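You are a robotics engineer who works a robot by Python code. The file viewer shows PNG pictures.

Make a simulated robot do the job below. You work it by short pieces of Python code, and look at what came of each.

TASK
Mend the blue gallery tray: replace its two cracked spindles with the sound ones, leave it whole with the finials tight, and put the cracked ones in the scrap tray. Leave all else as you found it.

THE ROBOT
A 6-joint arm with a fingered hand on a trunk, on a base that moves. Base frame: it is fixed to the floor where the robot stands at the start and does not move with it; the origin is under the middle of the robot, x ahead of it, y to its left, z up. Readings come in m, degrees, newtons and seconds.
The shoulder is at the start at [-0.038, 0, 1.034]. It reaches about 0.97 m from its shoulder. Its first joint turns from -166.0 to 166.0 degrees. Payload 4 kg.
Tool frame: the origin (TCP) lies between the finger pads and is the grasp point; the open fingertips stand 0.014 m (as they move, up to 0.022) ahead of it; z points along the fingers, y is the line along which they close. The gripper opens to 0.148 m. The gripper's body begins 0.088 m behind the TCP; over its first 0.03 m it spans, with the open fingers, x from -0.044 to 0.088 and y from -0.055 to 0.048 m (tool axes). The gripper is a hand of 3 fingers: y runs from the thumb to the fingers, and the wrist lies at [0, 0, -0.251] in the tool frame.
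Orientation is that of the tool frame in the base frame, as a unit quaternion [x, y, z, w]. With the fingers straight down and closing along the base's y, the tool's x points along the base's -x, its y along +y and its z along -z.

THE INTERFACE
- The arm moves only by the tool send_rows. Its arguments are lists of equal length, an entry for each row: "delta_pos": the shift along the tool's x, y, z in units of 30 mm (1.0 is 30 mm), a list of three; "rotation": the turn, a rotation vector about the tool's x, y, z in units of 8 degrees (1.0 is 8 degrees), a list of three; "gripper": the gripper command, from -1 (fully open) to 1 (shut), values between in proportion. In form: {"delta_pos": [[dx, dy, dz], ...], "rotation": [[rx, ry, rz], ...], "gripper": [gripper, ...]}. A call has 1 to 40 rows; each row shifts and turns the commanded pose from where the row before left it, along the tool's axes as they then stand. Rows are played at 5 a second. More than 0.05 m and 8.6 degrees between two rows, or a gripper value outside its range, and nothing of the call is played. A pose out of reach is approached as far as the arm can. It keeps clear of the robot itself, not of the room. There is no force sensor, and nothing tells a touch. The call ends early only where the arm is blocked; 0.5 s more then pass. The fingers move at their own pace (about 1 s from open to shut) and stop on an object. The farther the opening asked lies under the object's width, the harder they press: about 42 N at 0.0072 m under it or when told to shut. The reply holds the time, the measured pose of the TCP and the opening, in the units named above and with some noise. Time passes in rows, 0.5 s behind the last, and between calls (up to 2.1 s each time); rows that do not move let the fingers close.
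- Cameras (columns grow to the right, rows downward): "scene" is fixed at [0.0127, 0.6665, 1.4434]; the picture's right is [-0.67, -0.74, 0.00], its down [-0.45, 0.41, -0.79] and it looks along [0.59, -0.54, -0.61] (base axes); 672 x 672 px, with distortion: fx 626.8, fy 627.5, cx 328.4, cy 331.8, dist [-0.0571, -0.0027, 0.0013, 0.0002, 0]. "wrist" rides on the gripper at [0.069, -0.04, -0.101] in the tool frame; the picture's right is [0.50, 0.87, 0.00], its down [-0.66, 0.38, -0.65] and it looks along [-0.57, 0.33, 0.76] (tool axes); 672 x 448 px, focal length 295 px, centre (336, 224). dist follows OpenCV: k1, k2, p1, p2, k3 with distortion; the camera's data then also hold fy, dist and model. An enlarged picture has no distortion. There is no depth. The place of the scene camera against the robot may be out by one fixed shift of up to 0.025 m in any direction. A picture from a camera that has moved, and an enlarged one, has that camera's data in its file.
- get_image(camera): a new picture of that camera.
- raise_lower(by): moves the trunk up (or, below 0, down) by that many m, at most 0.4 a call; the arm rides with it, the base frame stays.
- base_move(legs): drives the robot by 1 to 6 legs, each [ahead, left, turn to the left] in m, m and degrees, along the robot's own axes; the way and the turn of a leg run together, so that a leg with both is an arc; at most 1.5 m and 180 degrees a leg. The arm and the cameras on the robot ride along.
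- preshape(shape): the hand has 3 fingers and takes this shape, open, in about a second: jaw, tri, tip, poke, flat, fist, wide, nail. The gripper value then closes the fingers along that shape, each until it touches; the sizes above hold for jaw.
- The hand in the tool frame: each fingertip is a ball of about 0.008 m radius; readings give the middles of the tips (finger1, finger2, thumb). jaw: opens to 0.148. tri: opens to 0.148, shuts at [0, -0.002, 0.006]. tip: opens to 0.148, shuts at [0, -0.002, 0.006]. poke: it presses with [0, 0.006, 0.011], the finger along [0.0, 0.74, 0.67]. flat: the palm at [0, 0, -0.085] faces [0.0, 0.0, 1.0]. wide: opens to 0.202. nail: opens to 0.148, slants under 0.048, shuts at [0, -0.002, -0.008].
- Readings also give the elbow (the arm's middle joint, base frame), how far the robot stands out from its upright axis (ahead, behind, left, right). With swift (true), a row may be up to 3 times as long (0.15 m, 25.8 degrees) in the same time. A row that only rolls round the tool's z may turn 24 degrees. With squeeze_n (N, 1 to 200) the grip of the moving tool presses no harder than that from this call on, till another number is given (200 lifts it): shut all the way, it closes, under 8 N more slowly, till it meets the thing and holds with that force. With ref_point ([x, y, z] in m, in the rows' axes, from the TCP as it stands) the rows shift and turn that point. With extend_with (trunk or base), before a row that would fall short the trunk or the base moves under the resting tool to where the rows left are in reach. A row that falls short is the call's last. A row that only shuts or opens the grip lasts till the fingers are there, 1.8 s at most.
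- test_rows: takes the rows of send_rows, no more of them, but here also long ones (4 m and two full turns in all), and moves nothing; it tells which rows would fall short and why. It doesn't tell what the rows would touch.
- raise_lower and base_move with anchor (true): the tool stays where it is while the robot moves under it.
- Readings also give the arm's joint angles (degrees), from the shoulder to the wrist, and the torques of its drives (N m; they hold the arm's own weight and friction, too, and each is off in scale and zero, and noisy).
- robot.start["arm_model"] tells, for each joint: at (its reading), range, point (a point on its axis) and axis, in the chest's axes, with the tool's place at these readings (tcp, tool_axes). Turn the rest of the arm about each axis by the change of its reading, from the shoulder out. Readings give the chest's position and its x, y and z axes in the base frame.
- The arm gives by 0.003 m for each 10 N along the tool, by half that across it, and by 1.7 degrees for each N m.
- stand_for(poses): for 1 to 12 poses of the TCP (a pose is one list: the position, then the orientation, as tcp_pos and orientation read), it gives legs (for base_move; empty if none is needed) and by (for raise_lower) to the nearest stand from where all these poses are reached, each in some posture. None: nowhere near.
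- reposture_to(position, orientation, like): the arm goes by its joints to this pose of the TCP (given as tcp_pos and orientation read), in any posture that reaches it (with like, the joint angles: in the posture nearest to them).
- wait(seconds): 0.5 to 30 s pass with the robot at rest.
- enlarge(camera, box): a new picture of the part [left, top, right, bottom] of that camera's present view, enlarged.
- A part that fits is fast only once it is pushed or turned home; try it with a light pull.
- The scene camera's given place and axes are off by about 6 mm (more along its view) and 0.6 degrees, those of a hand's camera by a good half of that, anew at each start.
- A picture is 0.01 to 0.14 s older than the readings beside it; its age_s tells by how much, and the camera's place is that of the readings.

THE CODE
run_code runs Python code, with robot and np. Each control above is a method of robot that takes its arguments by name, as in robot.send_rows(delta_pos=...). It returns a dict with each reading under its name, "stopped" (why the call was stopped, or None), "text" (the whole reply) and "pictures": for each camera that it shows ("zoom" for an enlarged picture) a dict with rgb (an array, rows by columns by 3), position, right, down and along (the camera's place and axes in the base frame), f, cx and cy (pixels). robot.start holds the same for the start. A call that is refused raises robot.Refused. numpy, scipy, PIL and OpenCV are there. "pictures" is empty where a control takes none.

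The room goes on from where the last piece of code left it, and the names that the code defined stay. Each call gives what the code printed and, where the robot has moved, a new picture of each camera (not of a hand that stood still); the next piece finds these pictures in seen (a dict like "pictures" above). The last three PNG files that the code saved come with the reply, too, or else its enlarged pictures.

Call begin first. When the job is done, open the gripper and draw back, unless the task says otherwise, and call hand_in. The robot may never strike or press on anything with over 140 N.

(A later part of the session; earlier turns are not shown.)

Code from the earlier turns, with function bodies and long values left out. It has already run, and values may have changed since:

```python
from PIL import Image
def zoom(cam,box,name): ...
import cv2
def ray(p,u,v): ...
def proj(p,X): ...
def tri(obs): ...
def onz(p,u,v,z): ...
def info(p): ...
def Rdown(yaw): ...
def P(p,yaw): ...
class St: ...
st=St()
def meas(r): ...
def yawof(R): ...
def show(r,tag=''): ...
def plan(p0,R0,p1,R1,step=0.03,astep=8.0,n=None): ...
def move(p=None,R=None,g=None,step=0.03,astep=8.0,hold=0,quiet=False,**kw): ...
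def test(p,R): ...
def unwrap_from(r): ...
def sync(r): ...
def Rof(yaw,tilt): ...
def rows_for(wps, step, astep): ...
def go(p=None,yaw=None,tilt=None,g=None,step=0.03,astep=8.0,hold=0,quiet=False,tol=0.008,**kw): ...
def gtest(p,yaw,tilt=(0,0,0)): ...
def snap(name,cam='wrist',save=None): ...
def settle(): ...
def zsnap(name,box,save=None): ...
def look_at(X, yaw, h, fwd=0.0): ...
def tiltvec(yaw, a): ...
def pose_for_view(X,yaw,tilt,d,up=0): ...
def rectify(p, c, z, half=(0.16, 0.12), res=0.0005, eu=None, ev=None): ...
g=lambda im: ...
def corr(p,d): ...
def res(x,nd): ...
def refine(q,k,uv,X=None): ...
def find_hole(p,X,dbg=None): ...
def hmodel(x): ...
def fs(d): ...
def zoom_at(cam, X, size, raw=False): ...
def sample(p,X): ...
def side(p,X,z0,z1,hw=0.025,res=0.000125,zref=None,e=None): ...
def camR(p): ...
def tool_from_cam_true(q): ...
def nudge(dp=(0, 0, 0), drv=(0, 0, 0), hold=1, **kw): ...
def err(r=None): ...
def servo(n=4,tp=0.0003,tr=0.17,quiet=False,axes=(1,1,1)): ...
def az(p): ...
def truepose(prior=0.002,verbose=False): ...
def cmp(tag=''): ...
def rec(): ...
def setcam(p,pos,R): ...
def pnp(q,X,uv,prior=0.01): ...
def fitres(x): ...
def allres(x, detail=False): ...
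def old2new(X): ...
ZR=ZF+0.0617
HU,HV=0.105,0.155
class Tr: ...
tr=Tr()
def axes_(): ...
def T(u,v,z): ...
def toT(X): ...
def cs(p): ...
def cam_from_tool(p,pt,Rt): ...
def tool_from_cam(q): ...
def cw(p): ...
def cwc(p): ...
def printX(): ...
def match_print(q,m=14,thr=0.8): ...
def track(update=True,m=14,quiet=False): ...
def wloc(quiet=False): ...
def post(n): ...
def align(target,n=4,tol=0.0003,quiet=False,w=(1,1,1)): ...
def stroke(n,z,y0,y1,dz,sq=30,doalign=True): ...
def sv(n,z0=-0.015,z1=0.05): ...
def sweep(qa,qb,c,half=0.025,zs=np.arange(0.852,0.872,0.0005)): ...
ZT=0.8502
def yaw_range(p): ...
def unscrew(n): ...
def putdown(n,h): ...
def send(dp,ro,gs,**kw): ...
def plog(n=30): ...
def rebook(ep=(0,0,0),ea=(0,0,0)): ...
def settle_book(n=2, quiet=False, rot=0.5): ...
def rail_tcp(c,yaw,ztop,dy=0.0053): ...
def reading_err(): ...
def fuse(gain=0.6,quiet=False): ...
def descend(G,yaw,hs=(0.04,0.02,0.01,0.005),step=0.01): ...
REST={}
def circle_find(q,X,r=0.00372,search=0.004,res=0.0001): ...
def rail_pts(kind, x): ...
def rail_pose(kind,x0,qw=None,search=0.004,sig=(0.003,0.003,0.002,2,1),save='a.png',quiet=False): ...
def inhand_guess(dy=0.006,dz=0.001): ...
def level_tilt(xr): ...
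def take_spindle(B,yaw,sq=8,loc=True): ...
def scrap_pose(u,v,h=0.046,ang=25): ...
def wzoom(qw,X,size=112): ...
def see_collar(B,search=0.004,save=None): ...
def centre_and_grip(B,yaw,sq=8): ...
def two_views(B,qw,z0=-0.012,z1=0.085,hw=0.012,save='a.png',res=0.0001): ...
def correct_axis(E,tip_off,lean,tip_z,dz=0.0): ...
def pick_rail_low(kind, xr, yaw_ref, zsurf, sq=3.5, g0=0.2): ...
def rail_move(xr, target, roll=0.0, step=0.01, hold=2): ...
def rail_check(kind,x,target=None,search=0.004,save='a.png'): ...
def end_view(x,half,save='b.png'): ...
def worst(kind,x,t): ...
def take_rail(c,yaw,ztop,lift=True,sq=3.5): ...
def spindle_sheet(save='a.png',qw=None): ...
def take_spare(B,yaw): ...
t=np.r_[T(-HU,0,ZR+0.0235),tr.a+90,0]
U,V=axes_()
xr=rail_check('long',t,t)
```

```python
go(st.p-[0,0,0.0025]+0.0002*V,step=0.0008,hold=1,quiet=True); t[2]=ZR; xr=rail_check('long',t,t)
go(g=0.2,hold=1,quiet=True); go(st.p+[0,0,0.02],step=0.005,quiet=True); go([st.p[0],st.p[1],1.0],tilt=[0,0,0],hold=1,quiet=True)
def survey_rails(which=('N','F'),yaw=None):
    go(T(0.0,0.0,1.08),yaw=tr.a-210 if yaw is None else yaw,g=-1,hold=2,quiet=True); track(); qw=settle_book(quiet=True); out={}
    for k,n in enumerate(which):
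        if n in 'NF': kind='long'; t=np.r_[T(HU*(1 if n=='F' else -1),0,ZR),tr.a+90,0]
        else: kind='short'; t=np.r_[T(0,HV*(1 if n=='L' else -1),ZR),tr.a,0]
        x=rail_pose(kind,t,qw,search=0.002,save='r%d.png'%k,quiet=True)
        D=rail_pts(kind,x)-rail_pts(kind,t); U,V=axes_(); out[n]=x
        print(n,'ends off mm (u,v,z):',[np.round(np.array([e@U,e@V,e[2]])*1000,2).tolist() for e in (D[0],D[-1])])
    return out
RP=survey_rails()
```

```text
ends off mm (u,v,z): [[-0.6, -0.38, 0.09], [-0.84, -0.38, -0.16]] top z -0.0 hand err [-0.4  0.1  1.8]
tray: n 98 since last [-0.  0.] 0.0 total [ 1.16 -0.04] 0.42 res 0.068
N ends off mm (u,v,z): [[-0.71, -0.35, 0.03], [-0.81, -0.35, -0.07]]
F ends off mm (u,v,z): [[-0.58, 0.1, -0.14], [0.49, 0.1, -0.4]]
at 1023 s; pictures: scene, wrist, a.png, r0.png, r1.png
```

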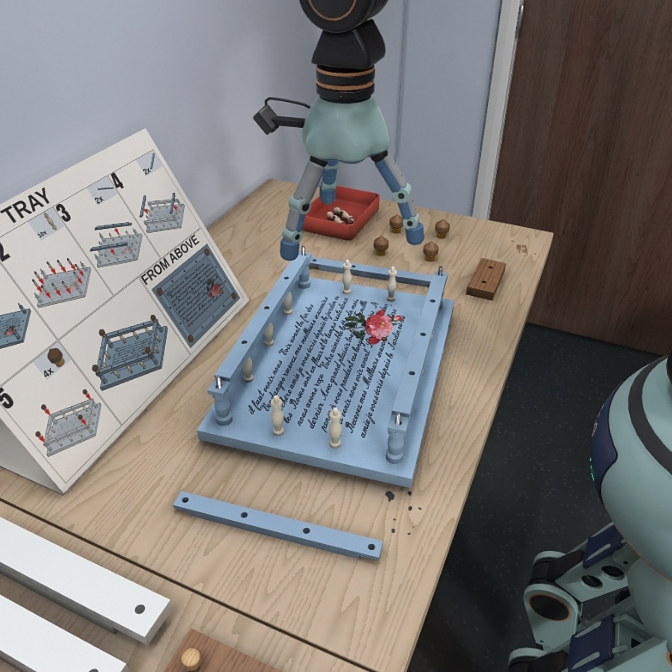

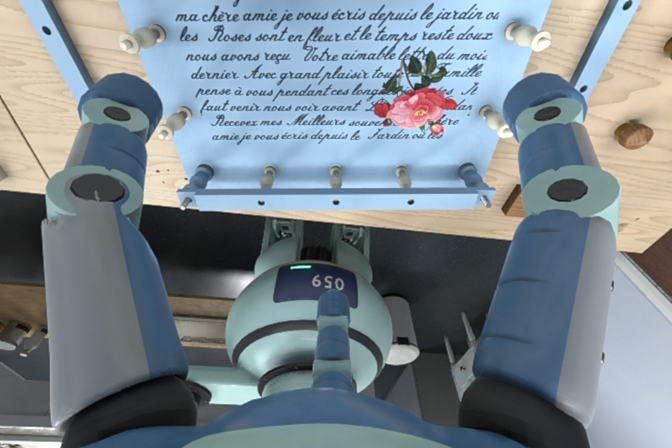

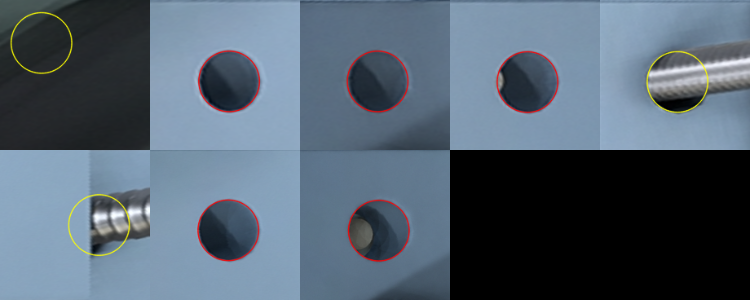

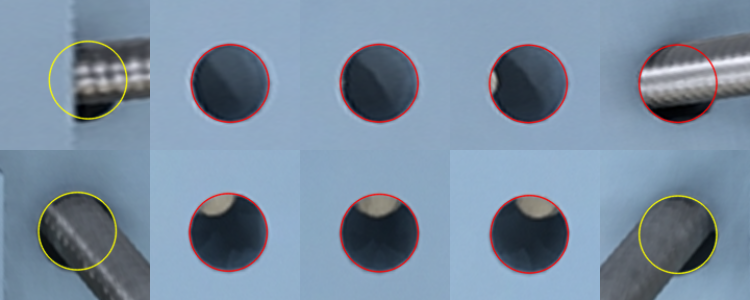

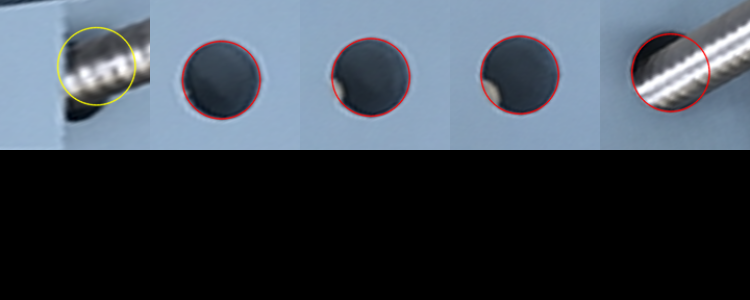

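```python
def locate_rest(n):
    c,yaw=REST[n]; x0=np.r_[c[0],c[1],ZT+0.012,tr.a,0]
    x=rail_pose('short',x0,None,search=0.007,sig=(0.005,0.005,0.0001,3,0.02),save='b.png')
    return rail_pose('short',x,None,search=0.003,sig=(0.005,0.005,0.0001,3,0.02),save='b.png')
XL=locate_rest('L')
pick_rail_low('short',XL,tr.a,ZT,g0=0.25)
xr=rail_pose('short',np.r_[XL[:3]+[0,0,0.006],XL[3],0],cwc(robot.get_image(camera='wrist')['pictures']['wrist']),search=0.005)
```

```text
rail obs [('s0', 0.15), ('s1', 0.03), ('s2', 0.06), ('s3', 0.12)] T [-0.0003  0.2655  0.8622] az-a 0.16 slope -0.00
rail obs [('s0', 0.15), ('s1', 0.02), ('s2', 0.06), ('s3', 0.12)] T [-0.0003  0.2655  0.8622] az-a 0.16 slope -0.00
wloc: too few 0
  holes 3 [ 0.25 -0.49 -1.15] [-0.44 -0.11 -0.28] read [ 0.2 -0.8 -1. ]
wloc: too few 0
  holes 3 [-0.41 -0.72 -0.53] [-0.29 -0.12  0.2 ] read [-0.2 -0.9 -0.8]
wloc: too few 0
  holes 3 [-0.62  0.84  0.62] [-0.37 -0.12  0.23] read [-0.4  0.7  0.6]
wloc: too few 0
  holes 3 [ 0.89 -0.01 -1.54] [ 0.03  0.23 -0.3 ] read [ 1.2  0.9 -1.9]
 t 1033.9 p [0.3433 0.4351 0.8649] err_mm [ 1.1 -0.2  0.5] rerr [ 0.39 -0.13 -0.27] yaw 31.3 open 0.0559 q [-34.2, 40.7, 0.0, 105.0, -5.5, 29.8, -58.9] stop None
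0.0279 [[0.0172, 0.0101, 0.0043], [-0.0169, 0.0111, 0.0048], [0.0003, -0.0216, 0.0063]]
 t 1039.0 p [0.3433 0.4342 0.869 ] err_mm [ 1.1 -1.1 -1.4] rerr [ 0.28 -0.16 -0.27] yaw 31.3 open 0.0273 q [-34.2, 39.9, 0.0, 105.4, -5.6, 30.2, -58.8] stop None
[[0.0165, 0.0103, 0.005], [-0.0173, 0.0098, 0.0048], [0.0003, -0.0216, 0.0063]]
rail obs [('s0', 0.31), ('s2', 0.34), ('s3', 0.51), ('w1', 0.25), ('w2', 0.46), ('w3', 1.0)] T [-0.0012  0.265   0.8682] az-a -0.21 slope -0.13
at 1039 s; pictures: scene, wrist, b.png, a.png
```

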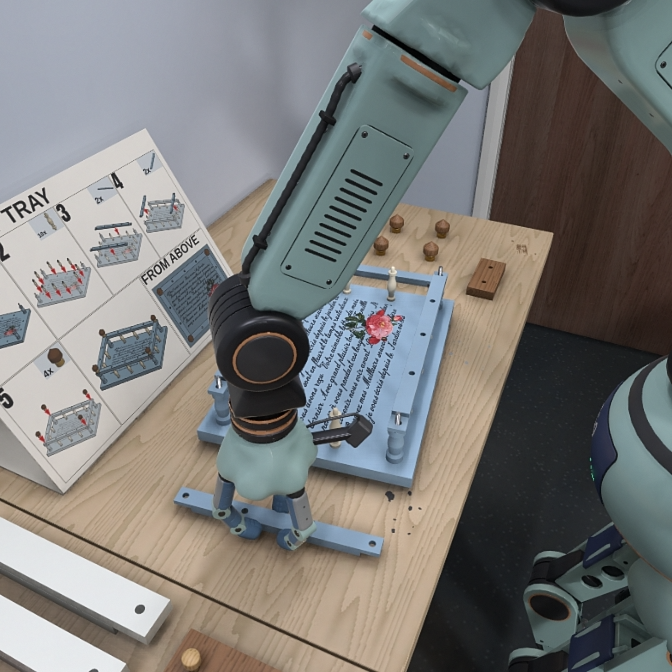

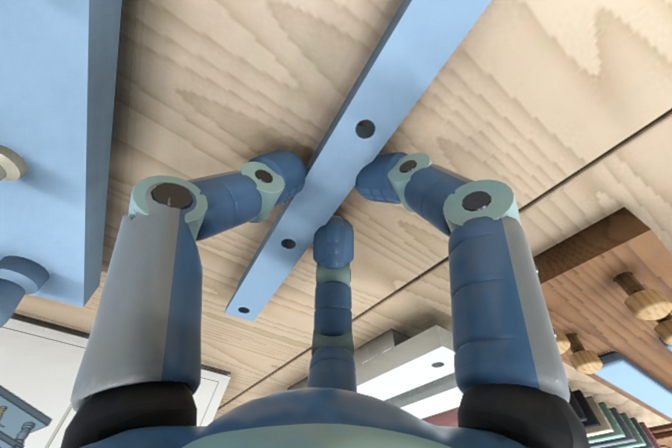

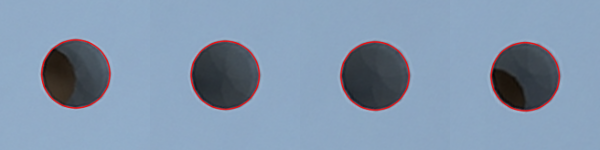

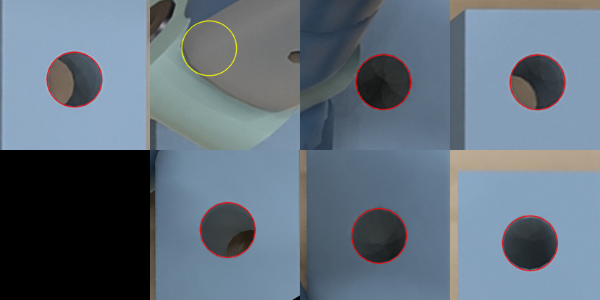

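```python
def roll_est(x,ls=(-0.075,0.075),save='b.png'):
    a=np.radians(x[3]); d=np.array([np.cos(a),np.sin(a),0]); n=np.array([-d[1],d[0],0]); out=[]; ims=[]
    for l in ls:
        X=x[:3]+l*d+[0,0,l*np.radians(x[4])]; q=zoom_at('scene',X,112)
        w=np.arange(-0.014,0.014,0.00005); s=np.arange(-0.006,0.006,0.0001)
        im=sample(q,X+w[None,:,None]*n+s[:,None,None]*d); ims.append(im)
        pr=np.log(im.astype(np.float32).mean(0)+10); gr=cv2.GaussianBlur(np.abs(np.gradient(pr,axis=0)).sum(1)[:,None],(0,0),2)[:,0]
        e=[w[m][gr[m].argmax()] for m in ((w<-0.008)&(w>-0.012),(w>0.008)&(w<0.012))]
        v=q['position']-X; tanp=(v@n)/v[2]
        # +n side up by r: edge appears moved by -h*tanp
        r=np.degrees((1-(e[1]-e[0])/0.02)/tanp); out.append(r); print('  edges',np.round(np.array(e)*1000,2),'roll (+n side up) %.1f'%r)
    Image.fromarray(np.vstack(ims)).save(save); return out
t=xr.copy(); t[2]=ZR+0.035; rail_move(xr,t,step=0.008); xr=t
t=np.r_[T(0,HV,ZR+0.035),tr.a,0]; rail_move(xr,t,step=0.012); xr=rail_check('short',t,t)
rail_move(xr,t); xr=rail_check('short',t,t); roll_est(xr); print(st.last['fingertips'])
```

```text
ends off mm (u,v,z): [[-0.47, -0.45, -2.68], [-0.47, 0.06, -2.15]] top z 32.6 hand err [-0.6 -1.1 -1.3]
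  ends off mm (u,v,z): [[0.9, -0.3, 0.2], [0.9, 0.33, 1.07]] top z 35.6 hand err [-0.  -0.9 -0.1]
  edges [-10.15  10.  ] roll (+n side up) -0.4
  edges [-9.55 10.15] roll (+n side up) 0.8
[[0.0168, 0.0098, 0.0047], [-0.0179, 0.01, 0.0053], [0.0003, -0.0216, 0.0063]]
at 1046 s; pictures: scene, wrist, a.png, b.png
```

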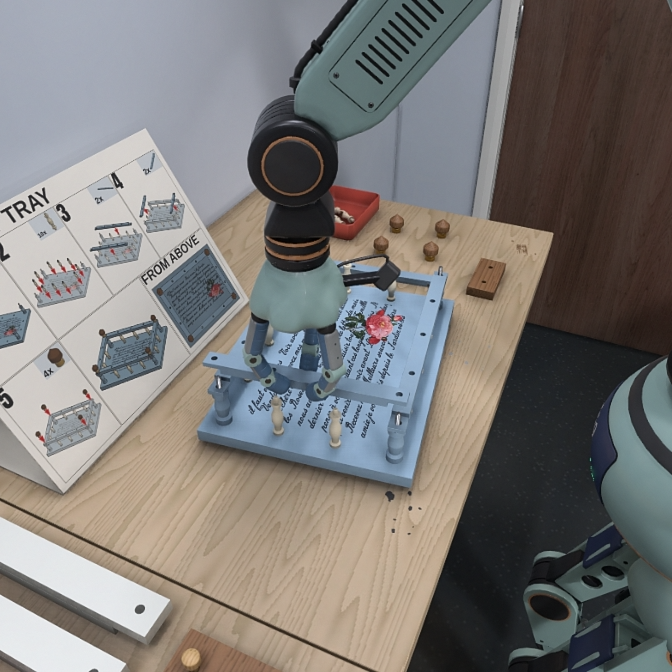

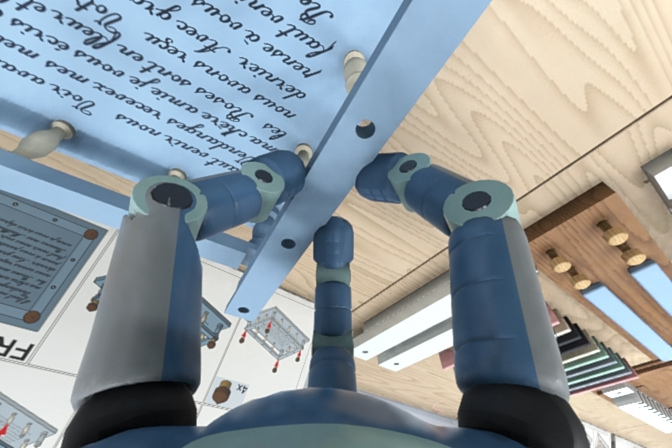

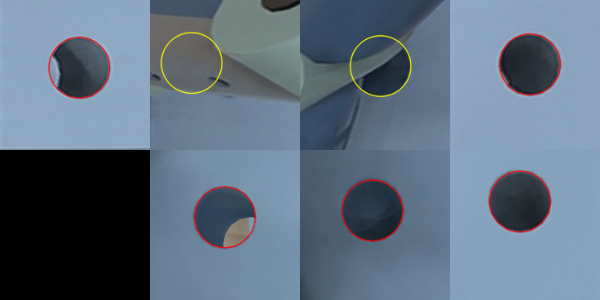

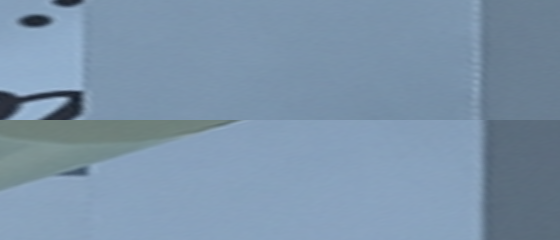

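```python
def fit_short(v,bias):
    global xr
    t=np.r_[T(bias[0],v+bias[1],ZR+0.022),tr.a,0]; rail_move(xr,t,step=0.002); xr=rail_check('short',t,t)
    t[2]=ZR+0.018
    for i in range(5):
        rail_move(xr,t,step=0.001); xr=rail_check('short',t,t)
        if worst('short',xr,t)<0.0007: break
    if worst('short',xr,t)<0.001:
        for dz in (0.004,0.0045):
            go(st.p-[0,0,dz],step=0.0008,hold=1,quiet=True); t[2]-=dz; xr=rail_check('short',t,t,search=0.003)
            if abs(xr[4])>0.9: break
    return t
t=fit_short(HV,(0,0.0002))
Image.fromarray(zoom_at('scene',T(0,HV,ZR-0.01),230)['rgb']).save('b.png')
```

```text
ends off mm (u,v,z): [[0.11, -0.77, 0.29], [0.11, -0.28, 0.89]] top z 22.6 hand err [ 0.4 -1.1  0.1]
  ends off mm (u,v,z): [[0.34, 0.67, 1.21], [0.34, -0.3, 0.54]] top z 18.9 hand err [ 0.7 -1.   1.5]
  ends off mm (u,v,z): [[0.25, 0.71, 0.07], [0.25, -0.16, -0.7]] top z 17.7 hand err [ 0.8 -0.4  0.7]
  ends off mm (u,v,z): [[-0.79, -0.57, 0.95], [-0.79, 0.46, 0.2]] top z 18.6 hand err [ 0.1 -0.9  1.4]
  ends off mm (u,v,z): [[0.19, 0.73, -0.61], [0.19, -0.22, 0.09]] top z 17.7 hand err [ 0.2 -0.5  1. ]
  ends off mm (u,v,z): [[0.24, -0.16, -0.72], [0.23, 0.73, 0.07]] top z 17.7 hand err [ 0.3 -0.2  0.8]
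  ends off mm (u,v,z): [[-0.08, -0.11, -0.12], [-0.08, 0.73, 0.81]] top z 14.3 hand err [-0.1 -0.4  1.5]
  ends off mm (u,v,z): [[0.37, -0.66, 0.07], [0.36, 0.2, 1.19]] top z 10.1 hand err [ 0.5 -0.7  2. ]
at 1055 s; pictures: scene, wrist, a.png, b.png
```

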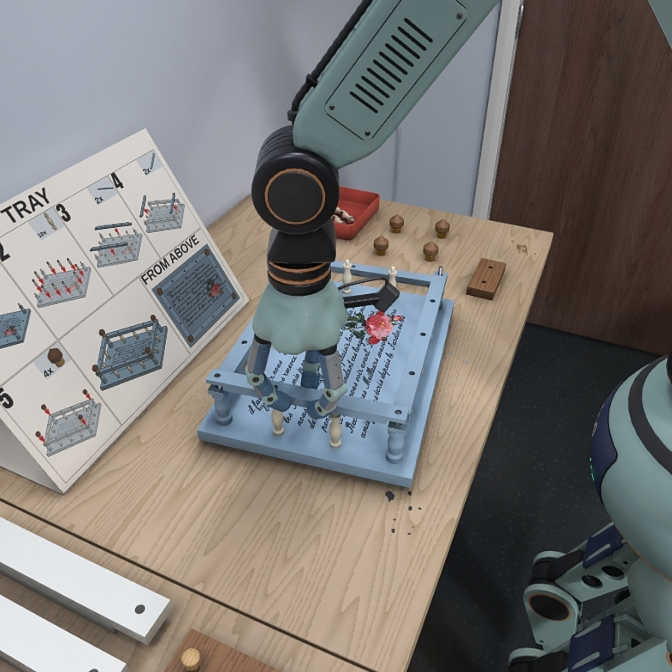

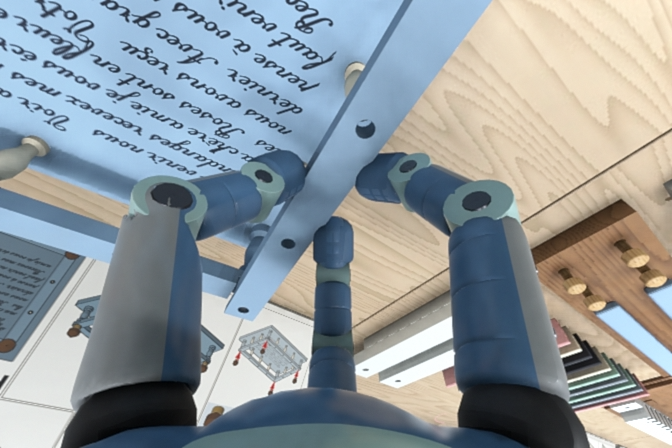

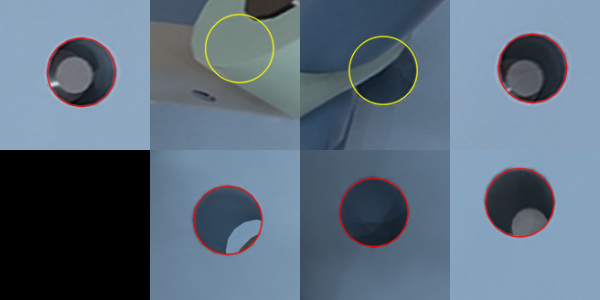

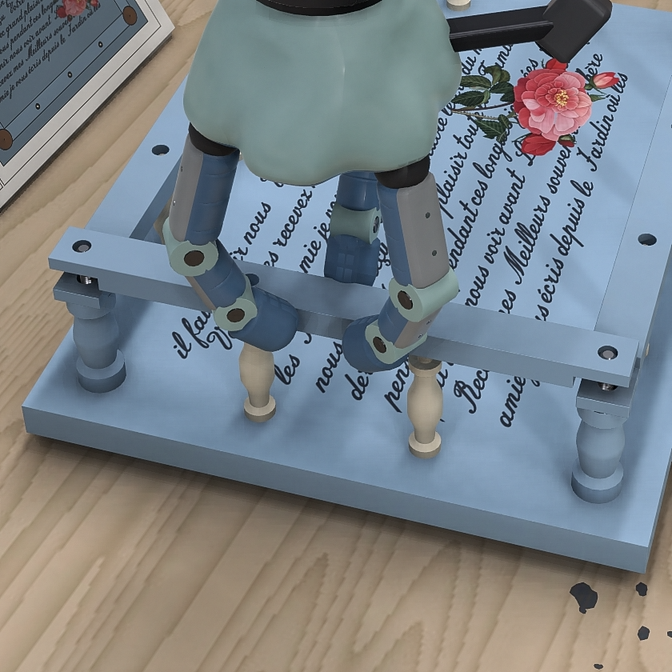

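```python
U,V=axes_()
go(st.p+0.0009*V-0.0003*U-[0,0,0.002],step=0.0008,hold=1,quiet=True); t[2]=xr[2]-0.002; xr=rail_check('short',t,t,search=0.003)
go(st.p-[0,0,0.004],step=0.0006,hold=1,quiet=True); t[2]-=0.004; xr=rail_check('short',t,t,search=0.003)
Image.fromarray(zoom_at('scene',T(0,HV,ZR-0.01),230)['rgb']).save('b.png')
```

```text
ends off mm (u,v,z): [[0.03, 0.56, -0.88], [0.02, 0.39, 0.39]] top z 7.9 hand err [ 0.5 -0.6  1.4]
  ends off mm (u,v,z): [[-0.43, 0.42, -0.74], [-0.43, 0.29, -0.13]] top z 3.7 hand err [-0.1 -0.6  1.1]
at 1058 s; pictures: scene, wrist, a.png, b.png
```

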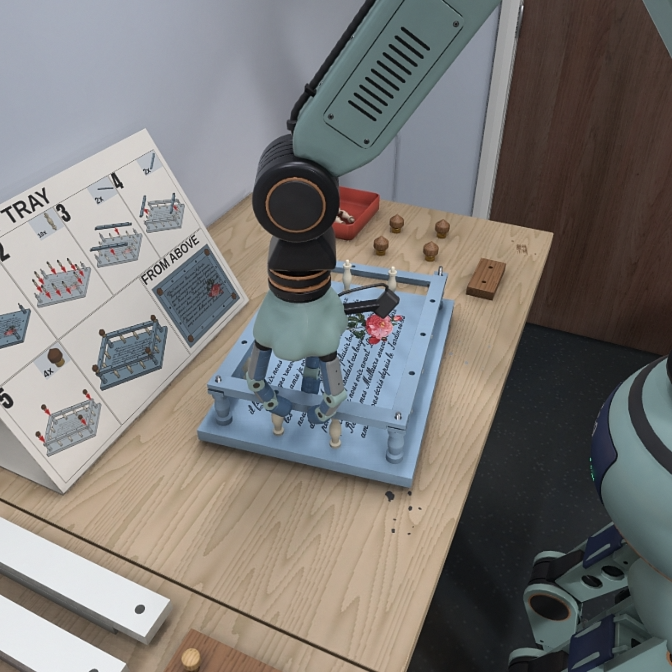

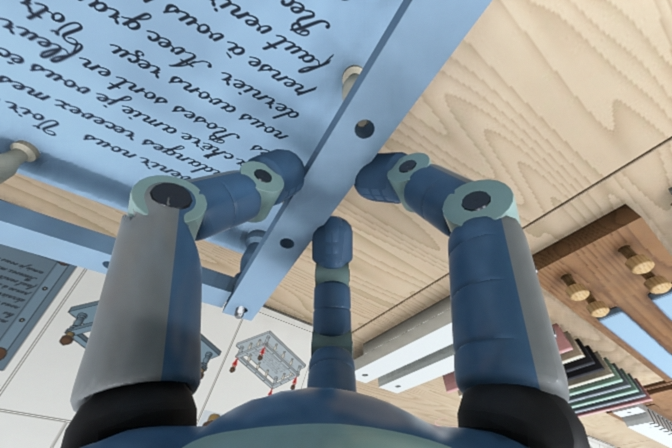

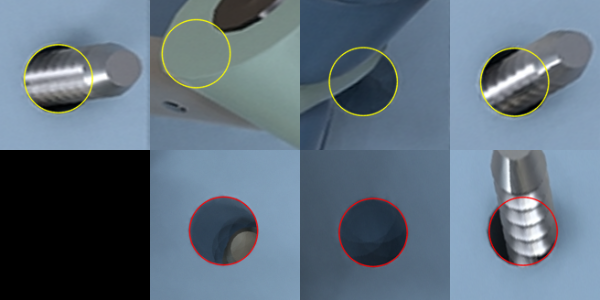

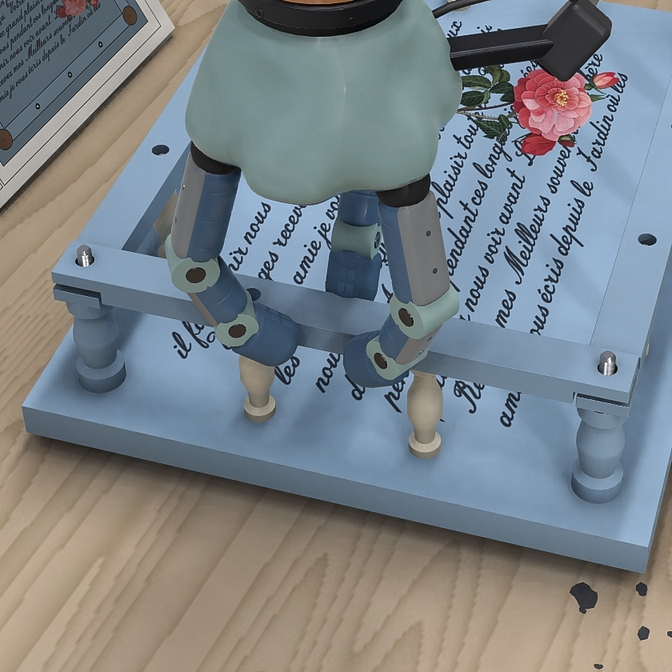

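```python
go(st.p-[0,0,0.004],step=0.0008,hold=1,quiet=True)
go(g=0.2,hold=1,quiet=True); go(st.p+[0,0,0.02],step=0.005,quiet=True); go([st.p[0],st.p[1],1.03],tilt=[0,0,0],hold=1,quiet=True)
settle_book()
go(T(0.0,-0.1,1.04),yaw=tr.a-180,quiet=True,hold=1); settle_book(); track()
Image.fromarray(np.hstack([zoom_at('scene',post(n)-[0,0,0.015],112)['rgb'] for n in ('FL','NL')])).save('c.png')
go(T(0.0,-0.27,1.02),quiet=True,hold=1)
XRr=locate_rest('R')
```

```text
wloc n 30 err mm [ 0.62 -0.88  2.57] deg [ 0.54 -0.03  0.15] res 0.047
wloc n 45 err mm [-0.22 -1.01 -1.9 ] deg [-0.2   0.26 -0.35] res 0.055
tray: n 84 since last [ 0.02 -0.02] -0.011 total [ 1.18 -0.06] 0.409 res 0.07
rail obs [('s2', 0.04), ('s3', 0.04)] T [ 0.0158 -0.258   0.8622] az-a -0.28 slope 0.00
rail obs [('s2', 0.04), ('s3', 0.04)] T [ 0.0159 -0.2581  0.8622] az-a -0.27 slope 0.00
at 1069 s; pictures: scene, wrist, c.png, b.png
```

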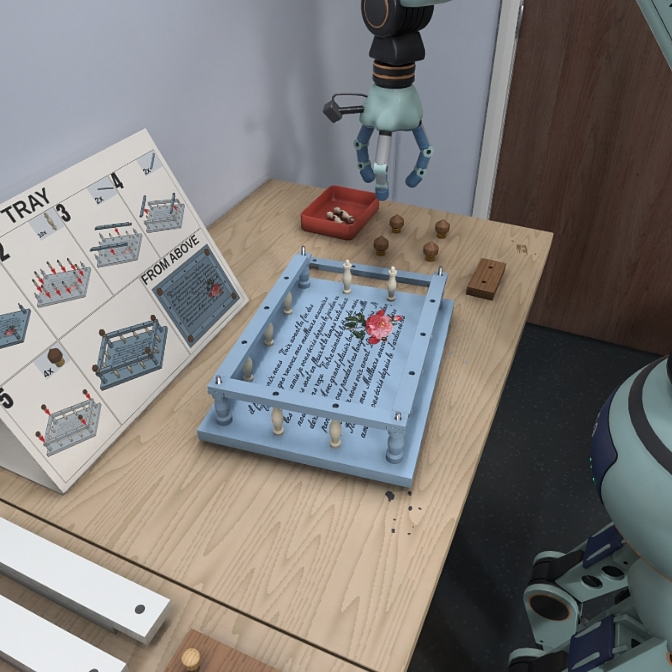

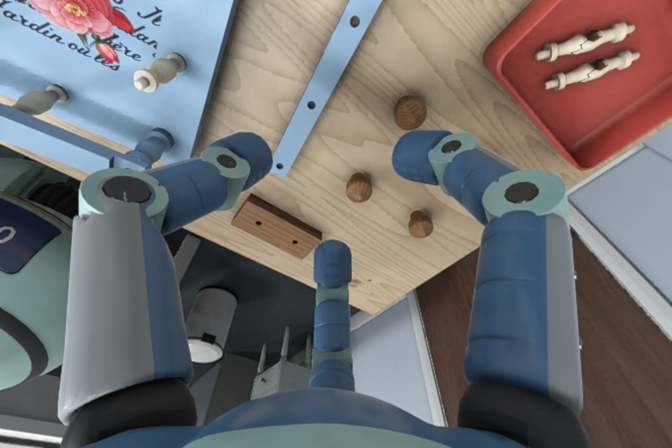

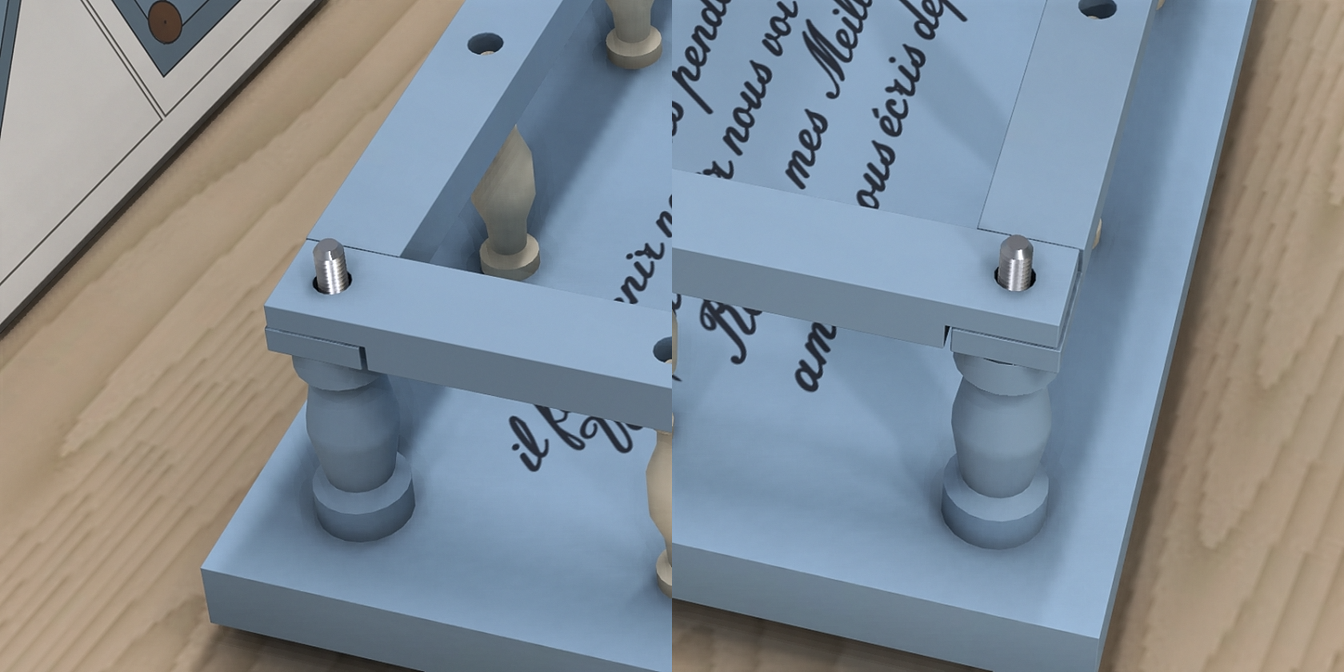

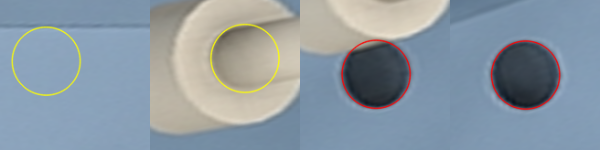

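```python
pick_rail_low('short',XRr,tr.a-180,ZT,g0=0.3)
xr=rail_pose('short',np.r_[XRr[:3]+[0,0,0.006],XRr[3],0],cwc(robot.get_image(camera='wrist')['pictures']['wrist']),search=0.005,save='c.png')
```

```text
wloc: too few 0
  holes 3 [1.5  1.04 0.69] [0.08 0.11 0.22] read [1.6 1.9 0.3]
wloc: too few 0
  holes 3 [-0.86  0.72  1.15] [-0.01  0.12  0.16] read [-0.7  1.1 -0. ]
wloc: too few 0
  holes 3 [ 0.15 -0.98 -0.2 ] [-0.35 -0.21 -0.36] read [ 0.2 -0.8 -0.3]
wloc: too few 0
  holes 3 [-0.38 -0.04  0.48] [ 0.09 -0.27  0.11] read [-0.   0.1  0.6]
 t 1076.2 p [ 0.6341 -0.0136  0.8656] err_mm [-1.2 -0.3  1.2] rerr [-0.05 -0.25  0.06] yaw -148.8 open 0.0504 q [26.2, 46.1, 0.0, 91.6, 3.9, 37.6, 53.2] stop None
0.0266 [[0.0173, 0.0111, 0.0049], [-0.0157, 0.0096, 0.0056], [-0.0002, -0.0219, 0.0063]]
 t 1080.3 p [ 0.6362 -0.0136  0.8691] err_mm [ 0.9 -0.3 -1.3] rerr [ 0.09 -0.33  0.06] yaw -148.8 open 0.027 q [26.2, 45.6, 0.0, 91.6, 3.9, 38.0, 53.2] stop None
[[0.0173, 0.0111, 0.0049], [-0.0162, 0.0085, 0.0052], [-0.0002, -0.0219, 0.0063]]
rail obs [('s2', 0.26), ('s3', 0.13), ('w0', 0.02), ('w1', 0.08), ('w2', 0.15)] T [ 0.0169 -0.2577  0.8672] az-a -1.82 slope 0.31
at 1080 s; pictures: scene, wrist, c.png
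```

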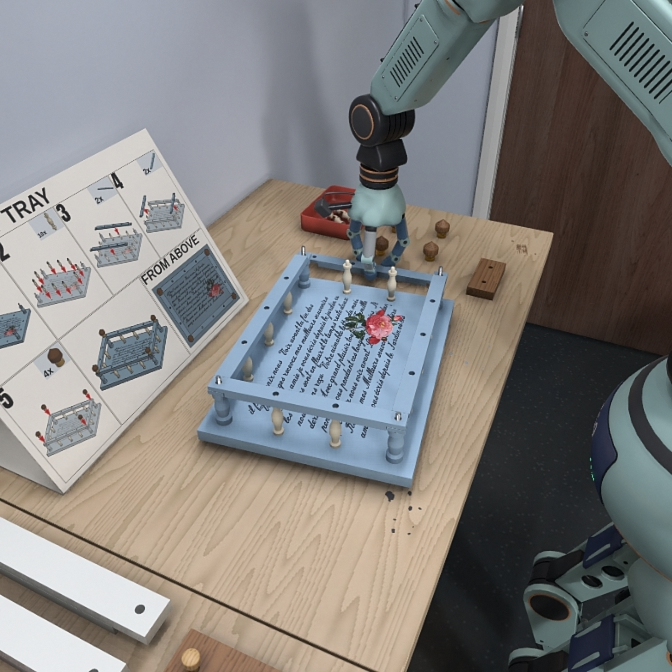

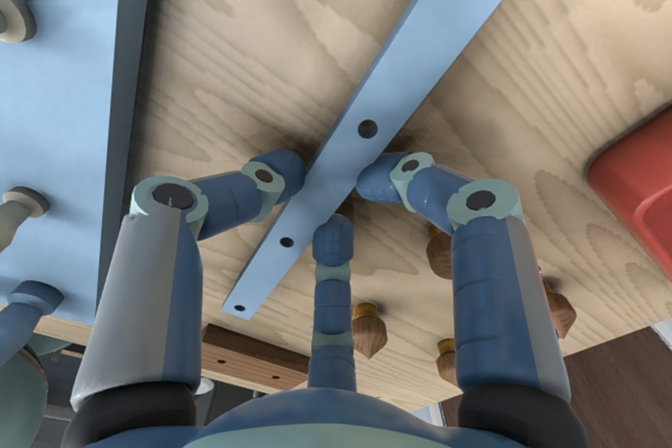

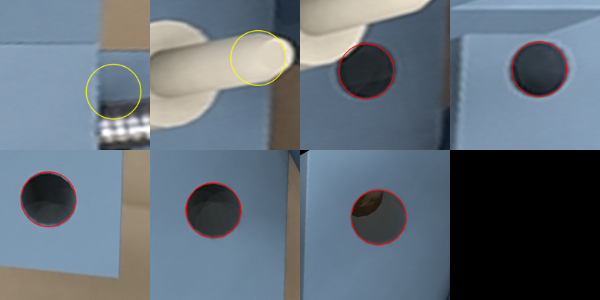

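```python
t=xr.copy(); t[2]=ZR+0.035; rail_move(xr,t,step=0.008); xr=t
t=np.r_[T(0,-HV,ZR+0.035),tr.a,0]; rail_move(xr,t,step=0.012); xr=rail_check('short',t,t)
rail_move(xr,t); xr=rail_check('short',t,t); roll_est(xr); print(st.last['fingertips'])
```

```text
ends off mm (u,v,z): [[-1.22, 0.73, -1.11], [-1.23, -0.89, -0.59]] top z 34.2 hand err [-0.9 -0.5 -1.1]
  ends off mm (u,v,z): [[0.7, 0.38, 0.96], [0.7, 0.74, 1.54]] top z 36.3 hand err [-0.6  0.4  0.3]
  edges [-11.1  10.7] roll (+n side up) -2.9
  edges [-11.25  10.8 ] roll (+n side up) -3.3
[[0.0173, 0.0111, 0.0049], [-0.0162, 0.0085, 0.0052], [-0.0002, -0.0219, 0.0063]]
at 1087 s; pictures: scene, wrist, a.png, b.png
```

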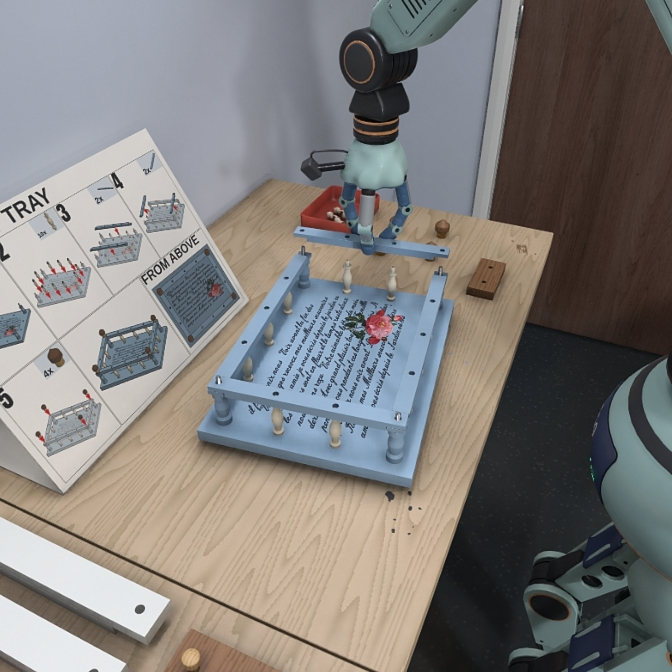

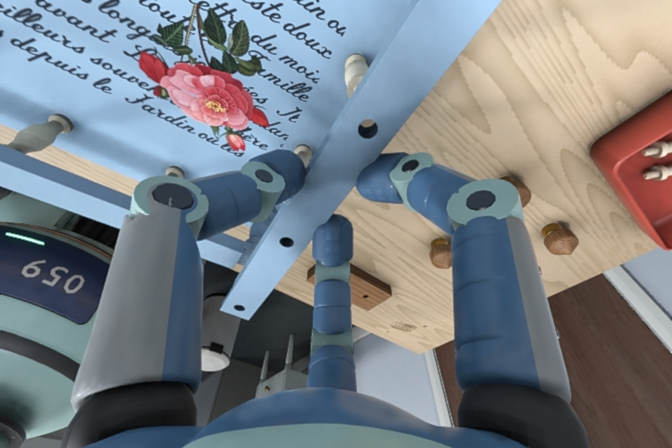

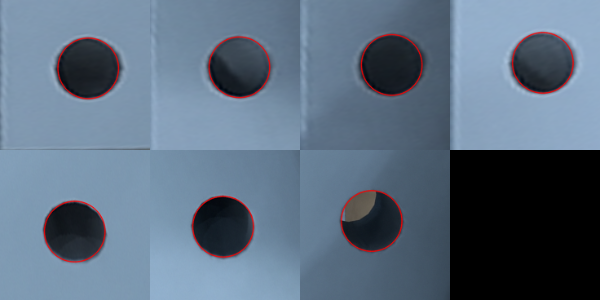

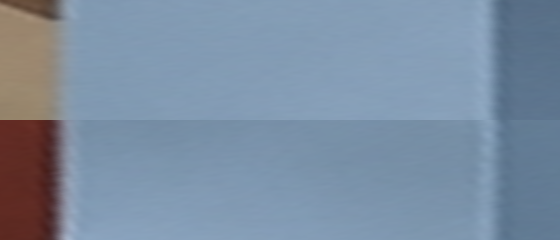

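```python
t=np.r_[T(0,-HV,ZR+0.03),tr.a,0]; rail_move(xr,t,roll=3.1,step=0.002); xr=rail_check('short',t,t); roll_est(xr)
t=fit_short(-HV,(-0.0003,-0.0002))
Image.fromarray(zoom_at('scene',T(0,-HV,ZR-0.01),180)['rgb']).save('b.png')
```

```text
ends off mm (u,v,z): [[0.69, 0.27, -0.24], [0.69, 0.55, -1.16]] top z 29.3 hand err [-0.3  0.9 -0.4]
  edges [-10.1   9.9] roll (+n side up) 0.0
  edges [-10.3  10. ] roll (+n side up) -0.5
  ends off mm (u,v,z): [[-0.27, -0.54, -0.56], [-0.27, -0.59, 0.13]] top z 21.8 hand err [-0.1  0.7 -0.3]
  ends off mm (u,v,z): [[0.66, -0.38, 0.92], [0.66, 0.08, 0.03]] top z 18.5 hand err [ 0.5  0.6 -0.1]
  ends off mm (u,v,z): [[-0.3, 0.17, -1.18], [-0.3, 0.4, -0.27]] top z 17.3 hand err [ 0.1  0.9 -0.9]
  ends off mm (u,v,z): [[-0.55, 0.79, -1.03], [-0.55, 1.11, -0.2]] top z 13.4 hand err [-0.4  1.2 -0.7]
  ends off mm (u,v,z): [[-0.5, 1.21, -0.42], [-0.5, 1.22, 0.16]] top z 9.4 hand err [-0.5  1.5 -0.2]
at 1094 s; pictures: scene, wrist, a.png, b.png
```

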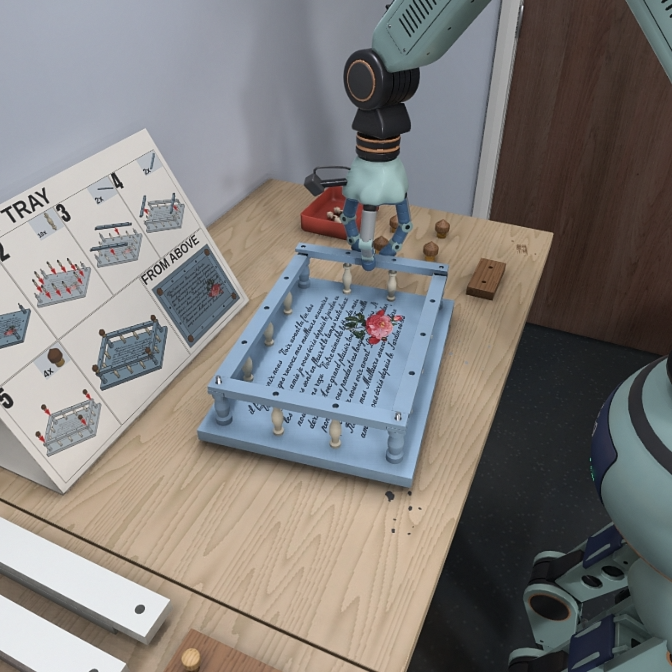

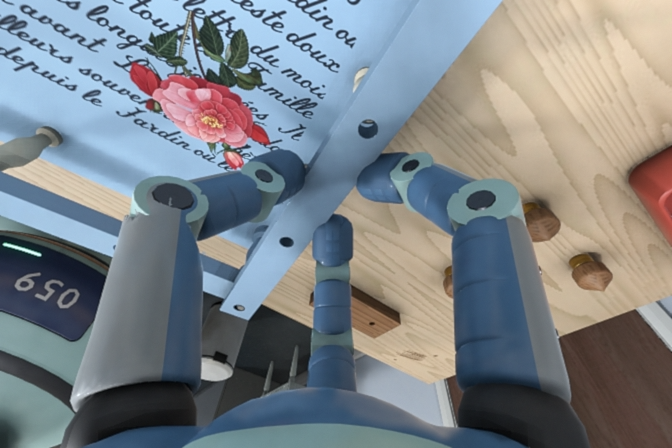

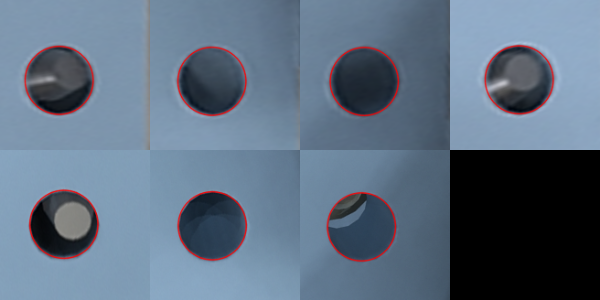

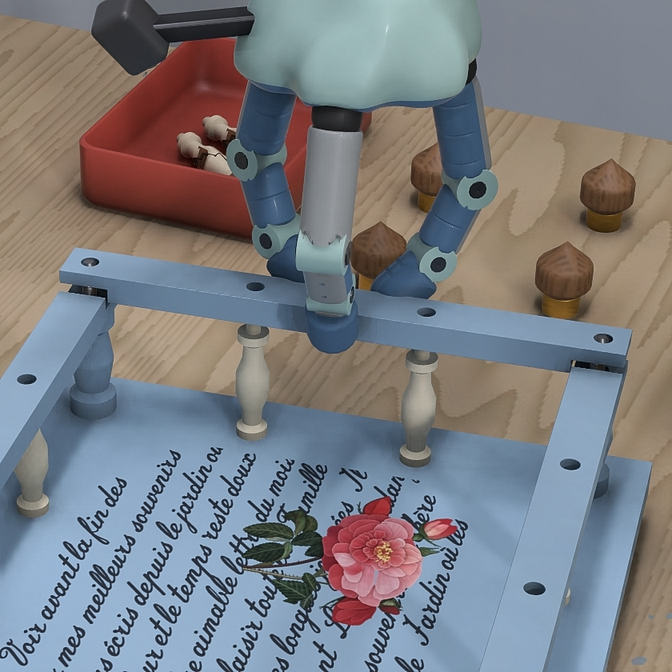

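```python
U,V=axes_()
t=np.r_[T(-0.0005,-HV-0.0005,ZR+0.008),tr.a,0]
for i in range(4):
    go(st.p+(t[:3]-xr[:3]),step=0.0008,hold=1,quiet=True); xr=rail_check('short',t,t,search=0.003)
    if worst('short',xr,t)<0.0005: break
go(st.p-[0,0,0.004],step=0.0006,hold=1,quiet=True); t[2]-=0.004; xr=rail_check('short',t,t,search=0.003)
Image.fromarray(zoom_at('scene',T(0,-HV,ZR-0.01),180)['rgb']).save('b.png')
```

```text
ends off mm (u,v,z): [[0.18, 0.04, 0.07], [0.18, -0.02, 0.51]] top z 8.3 hand err [-0.4  1.5  0.2]
  ends off mm (u,v,z): [[0.35, 0.07, -1.36], [0.32, 0.27, 2.28]] top z 4.5 hand err [-0.2  1.8  0.2]
at 1097 s; pictures: scene, wrist, a.png, b.png
```

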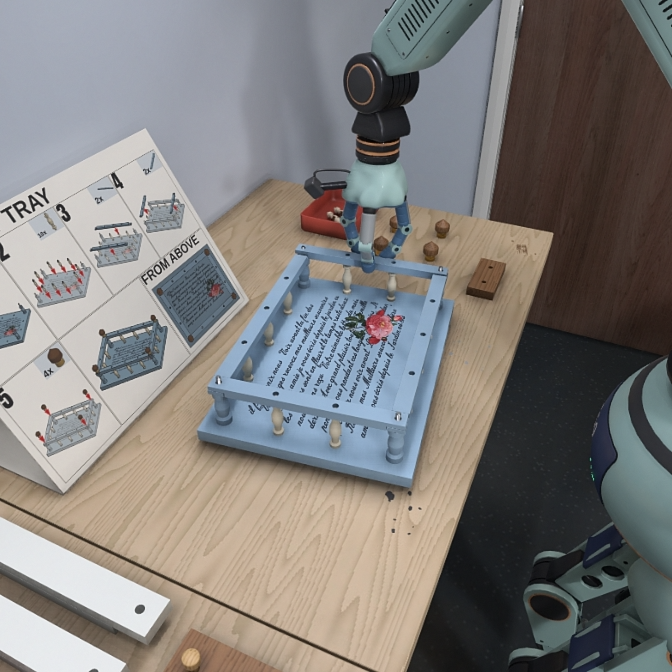

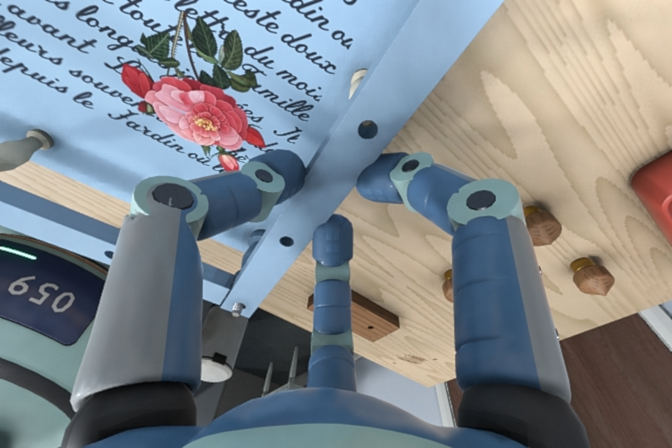

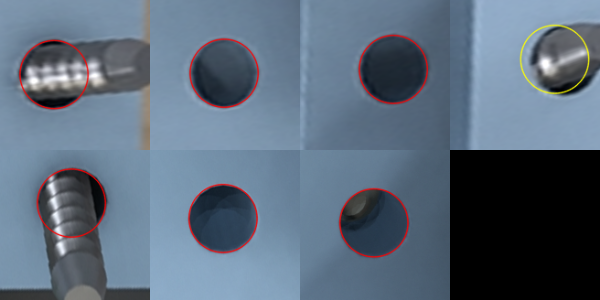

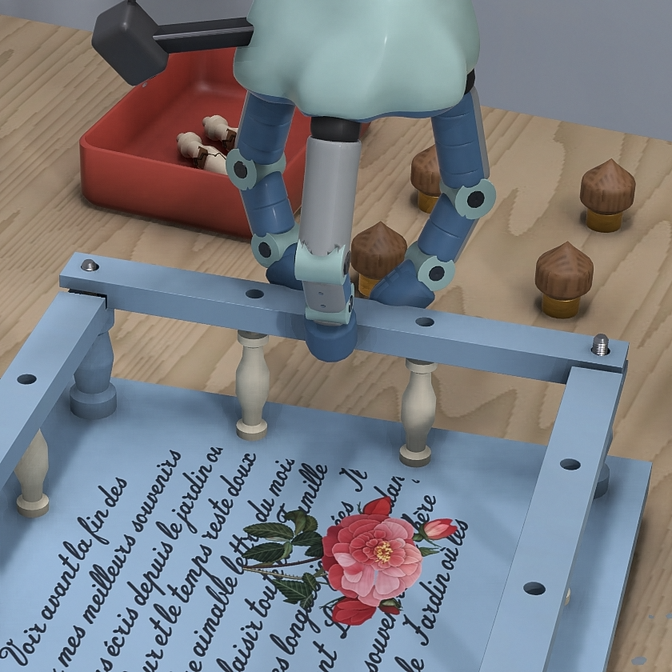

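```python
for i in range(3):
    go(st.p-0.0006*U,step=0.0003,hold=1,quiet=True); xr=rail_check('short',xr,t,search=0.003)
    if rail_pts('short',xr)[-1][2]<ZR+0.0053: break
track()
Image.fromarray(zoom_at('scene',T(0,-HV,ZR-0.01),180)['rgb']).save('b.png')
```

```text
ends off mm (u,v,z): [[-0.31, -0.14, 0.0], [-0.31, 0.18, 0.64]] top z 4.3 hand err [-0.4  1.3  0.1]
tray: n 86 since last [ 0.01 -0.  ] -0.001 total [ 1.19 -0.06] 0.407 res 0.067
at 1097 s; pictures: scene, wrist, a.png, b.png
```

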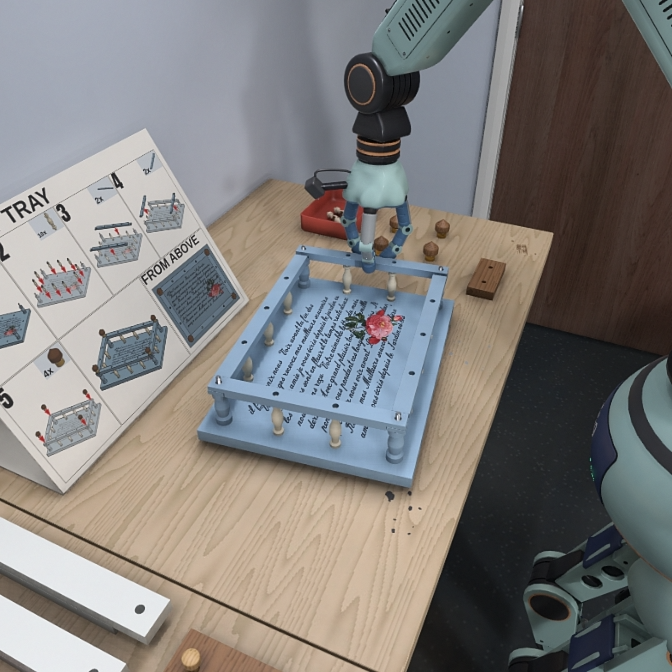

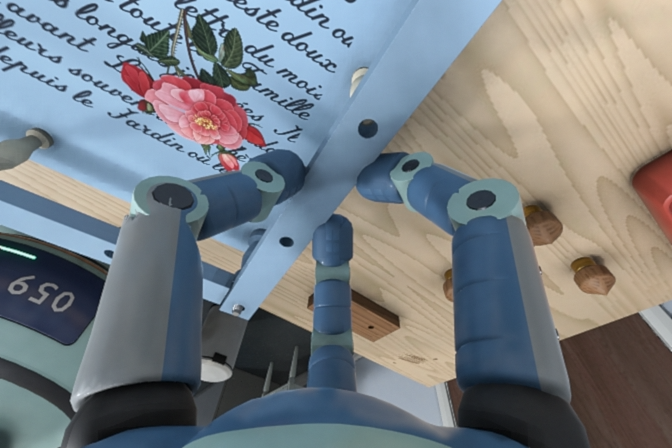

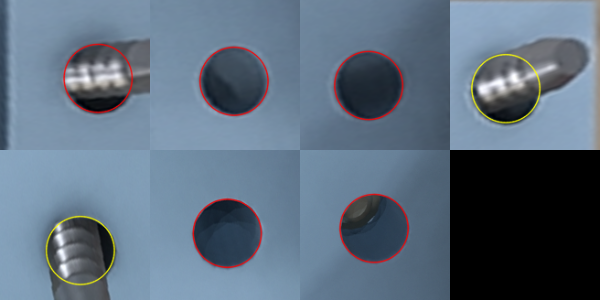

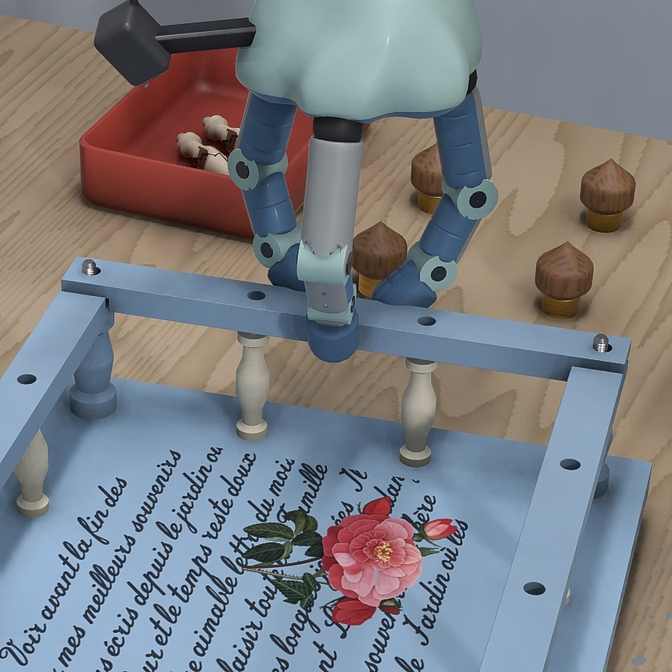

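```python
go(st.p-[0,0,0.0048]+0.0002*U,step=0.0008,hold=1,quiet=True)
go(g=0.2,hold=1,quiet=True); go(st.p+[0,0,0.02],step=0.005,quiet=True); go([st.p[0],st.p[1],1.03],tilt=[0,0,0],hold=1,quiet=True)
RP=survey_rails(('R',),yaw=tr.a-120)
RP=survey_rails(('F',),yaw=tr.a-30)
RP=survey_rails(('L',),yaw=tr.a+60)
Image.fromarray(np.vstack([np.hstack([zoom_at('scene',post(n)-[0,0,0.015],112)['rgb'] for n in row]) for row in (('FR','NR'),('FL','NL'))])).save('c.png')
```

```text
tray: n 84 since last [0. 0.] -0.001 total [ 1.19 -0.06] 0.407 res 0.072
R ends off mm (u,v,z): [[-0.85, 0.86, 0.74], [-0.85, 0.27, 0.28]]
tray: n 84 since last [-0. -0.] 0.001 total [ 1.19 -0.06] 0.408 res 0.067
F ends off mm (u,v,z): [[-0.81, 0.52, -0.0], [0.4, 0.52, -0.08]]
tray: n 84 since last [0. 0.] -0.001 total [ 1.19 -0.06] 0.407 res 0.067
L ends off mm (u,v,z): [[-0.02, -0.6, 0.13], [-0.02, 0.1, -0.17]]
at 1110 s; pictures: scene, wrist, r0.png, c.png
```

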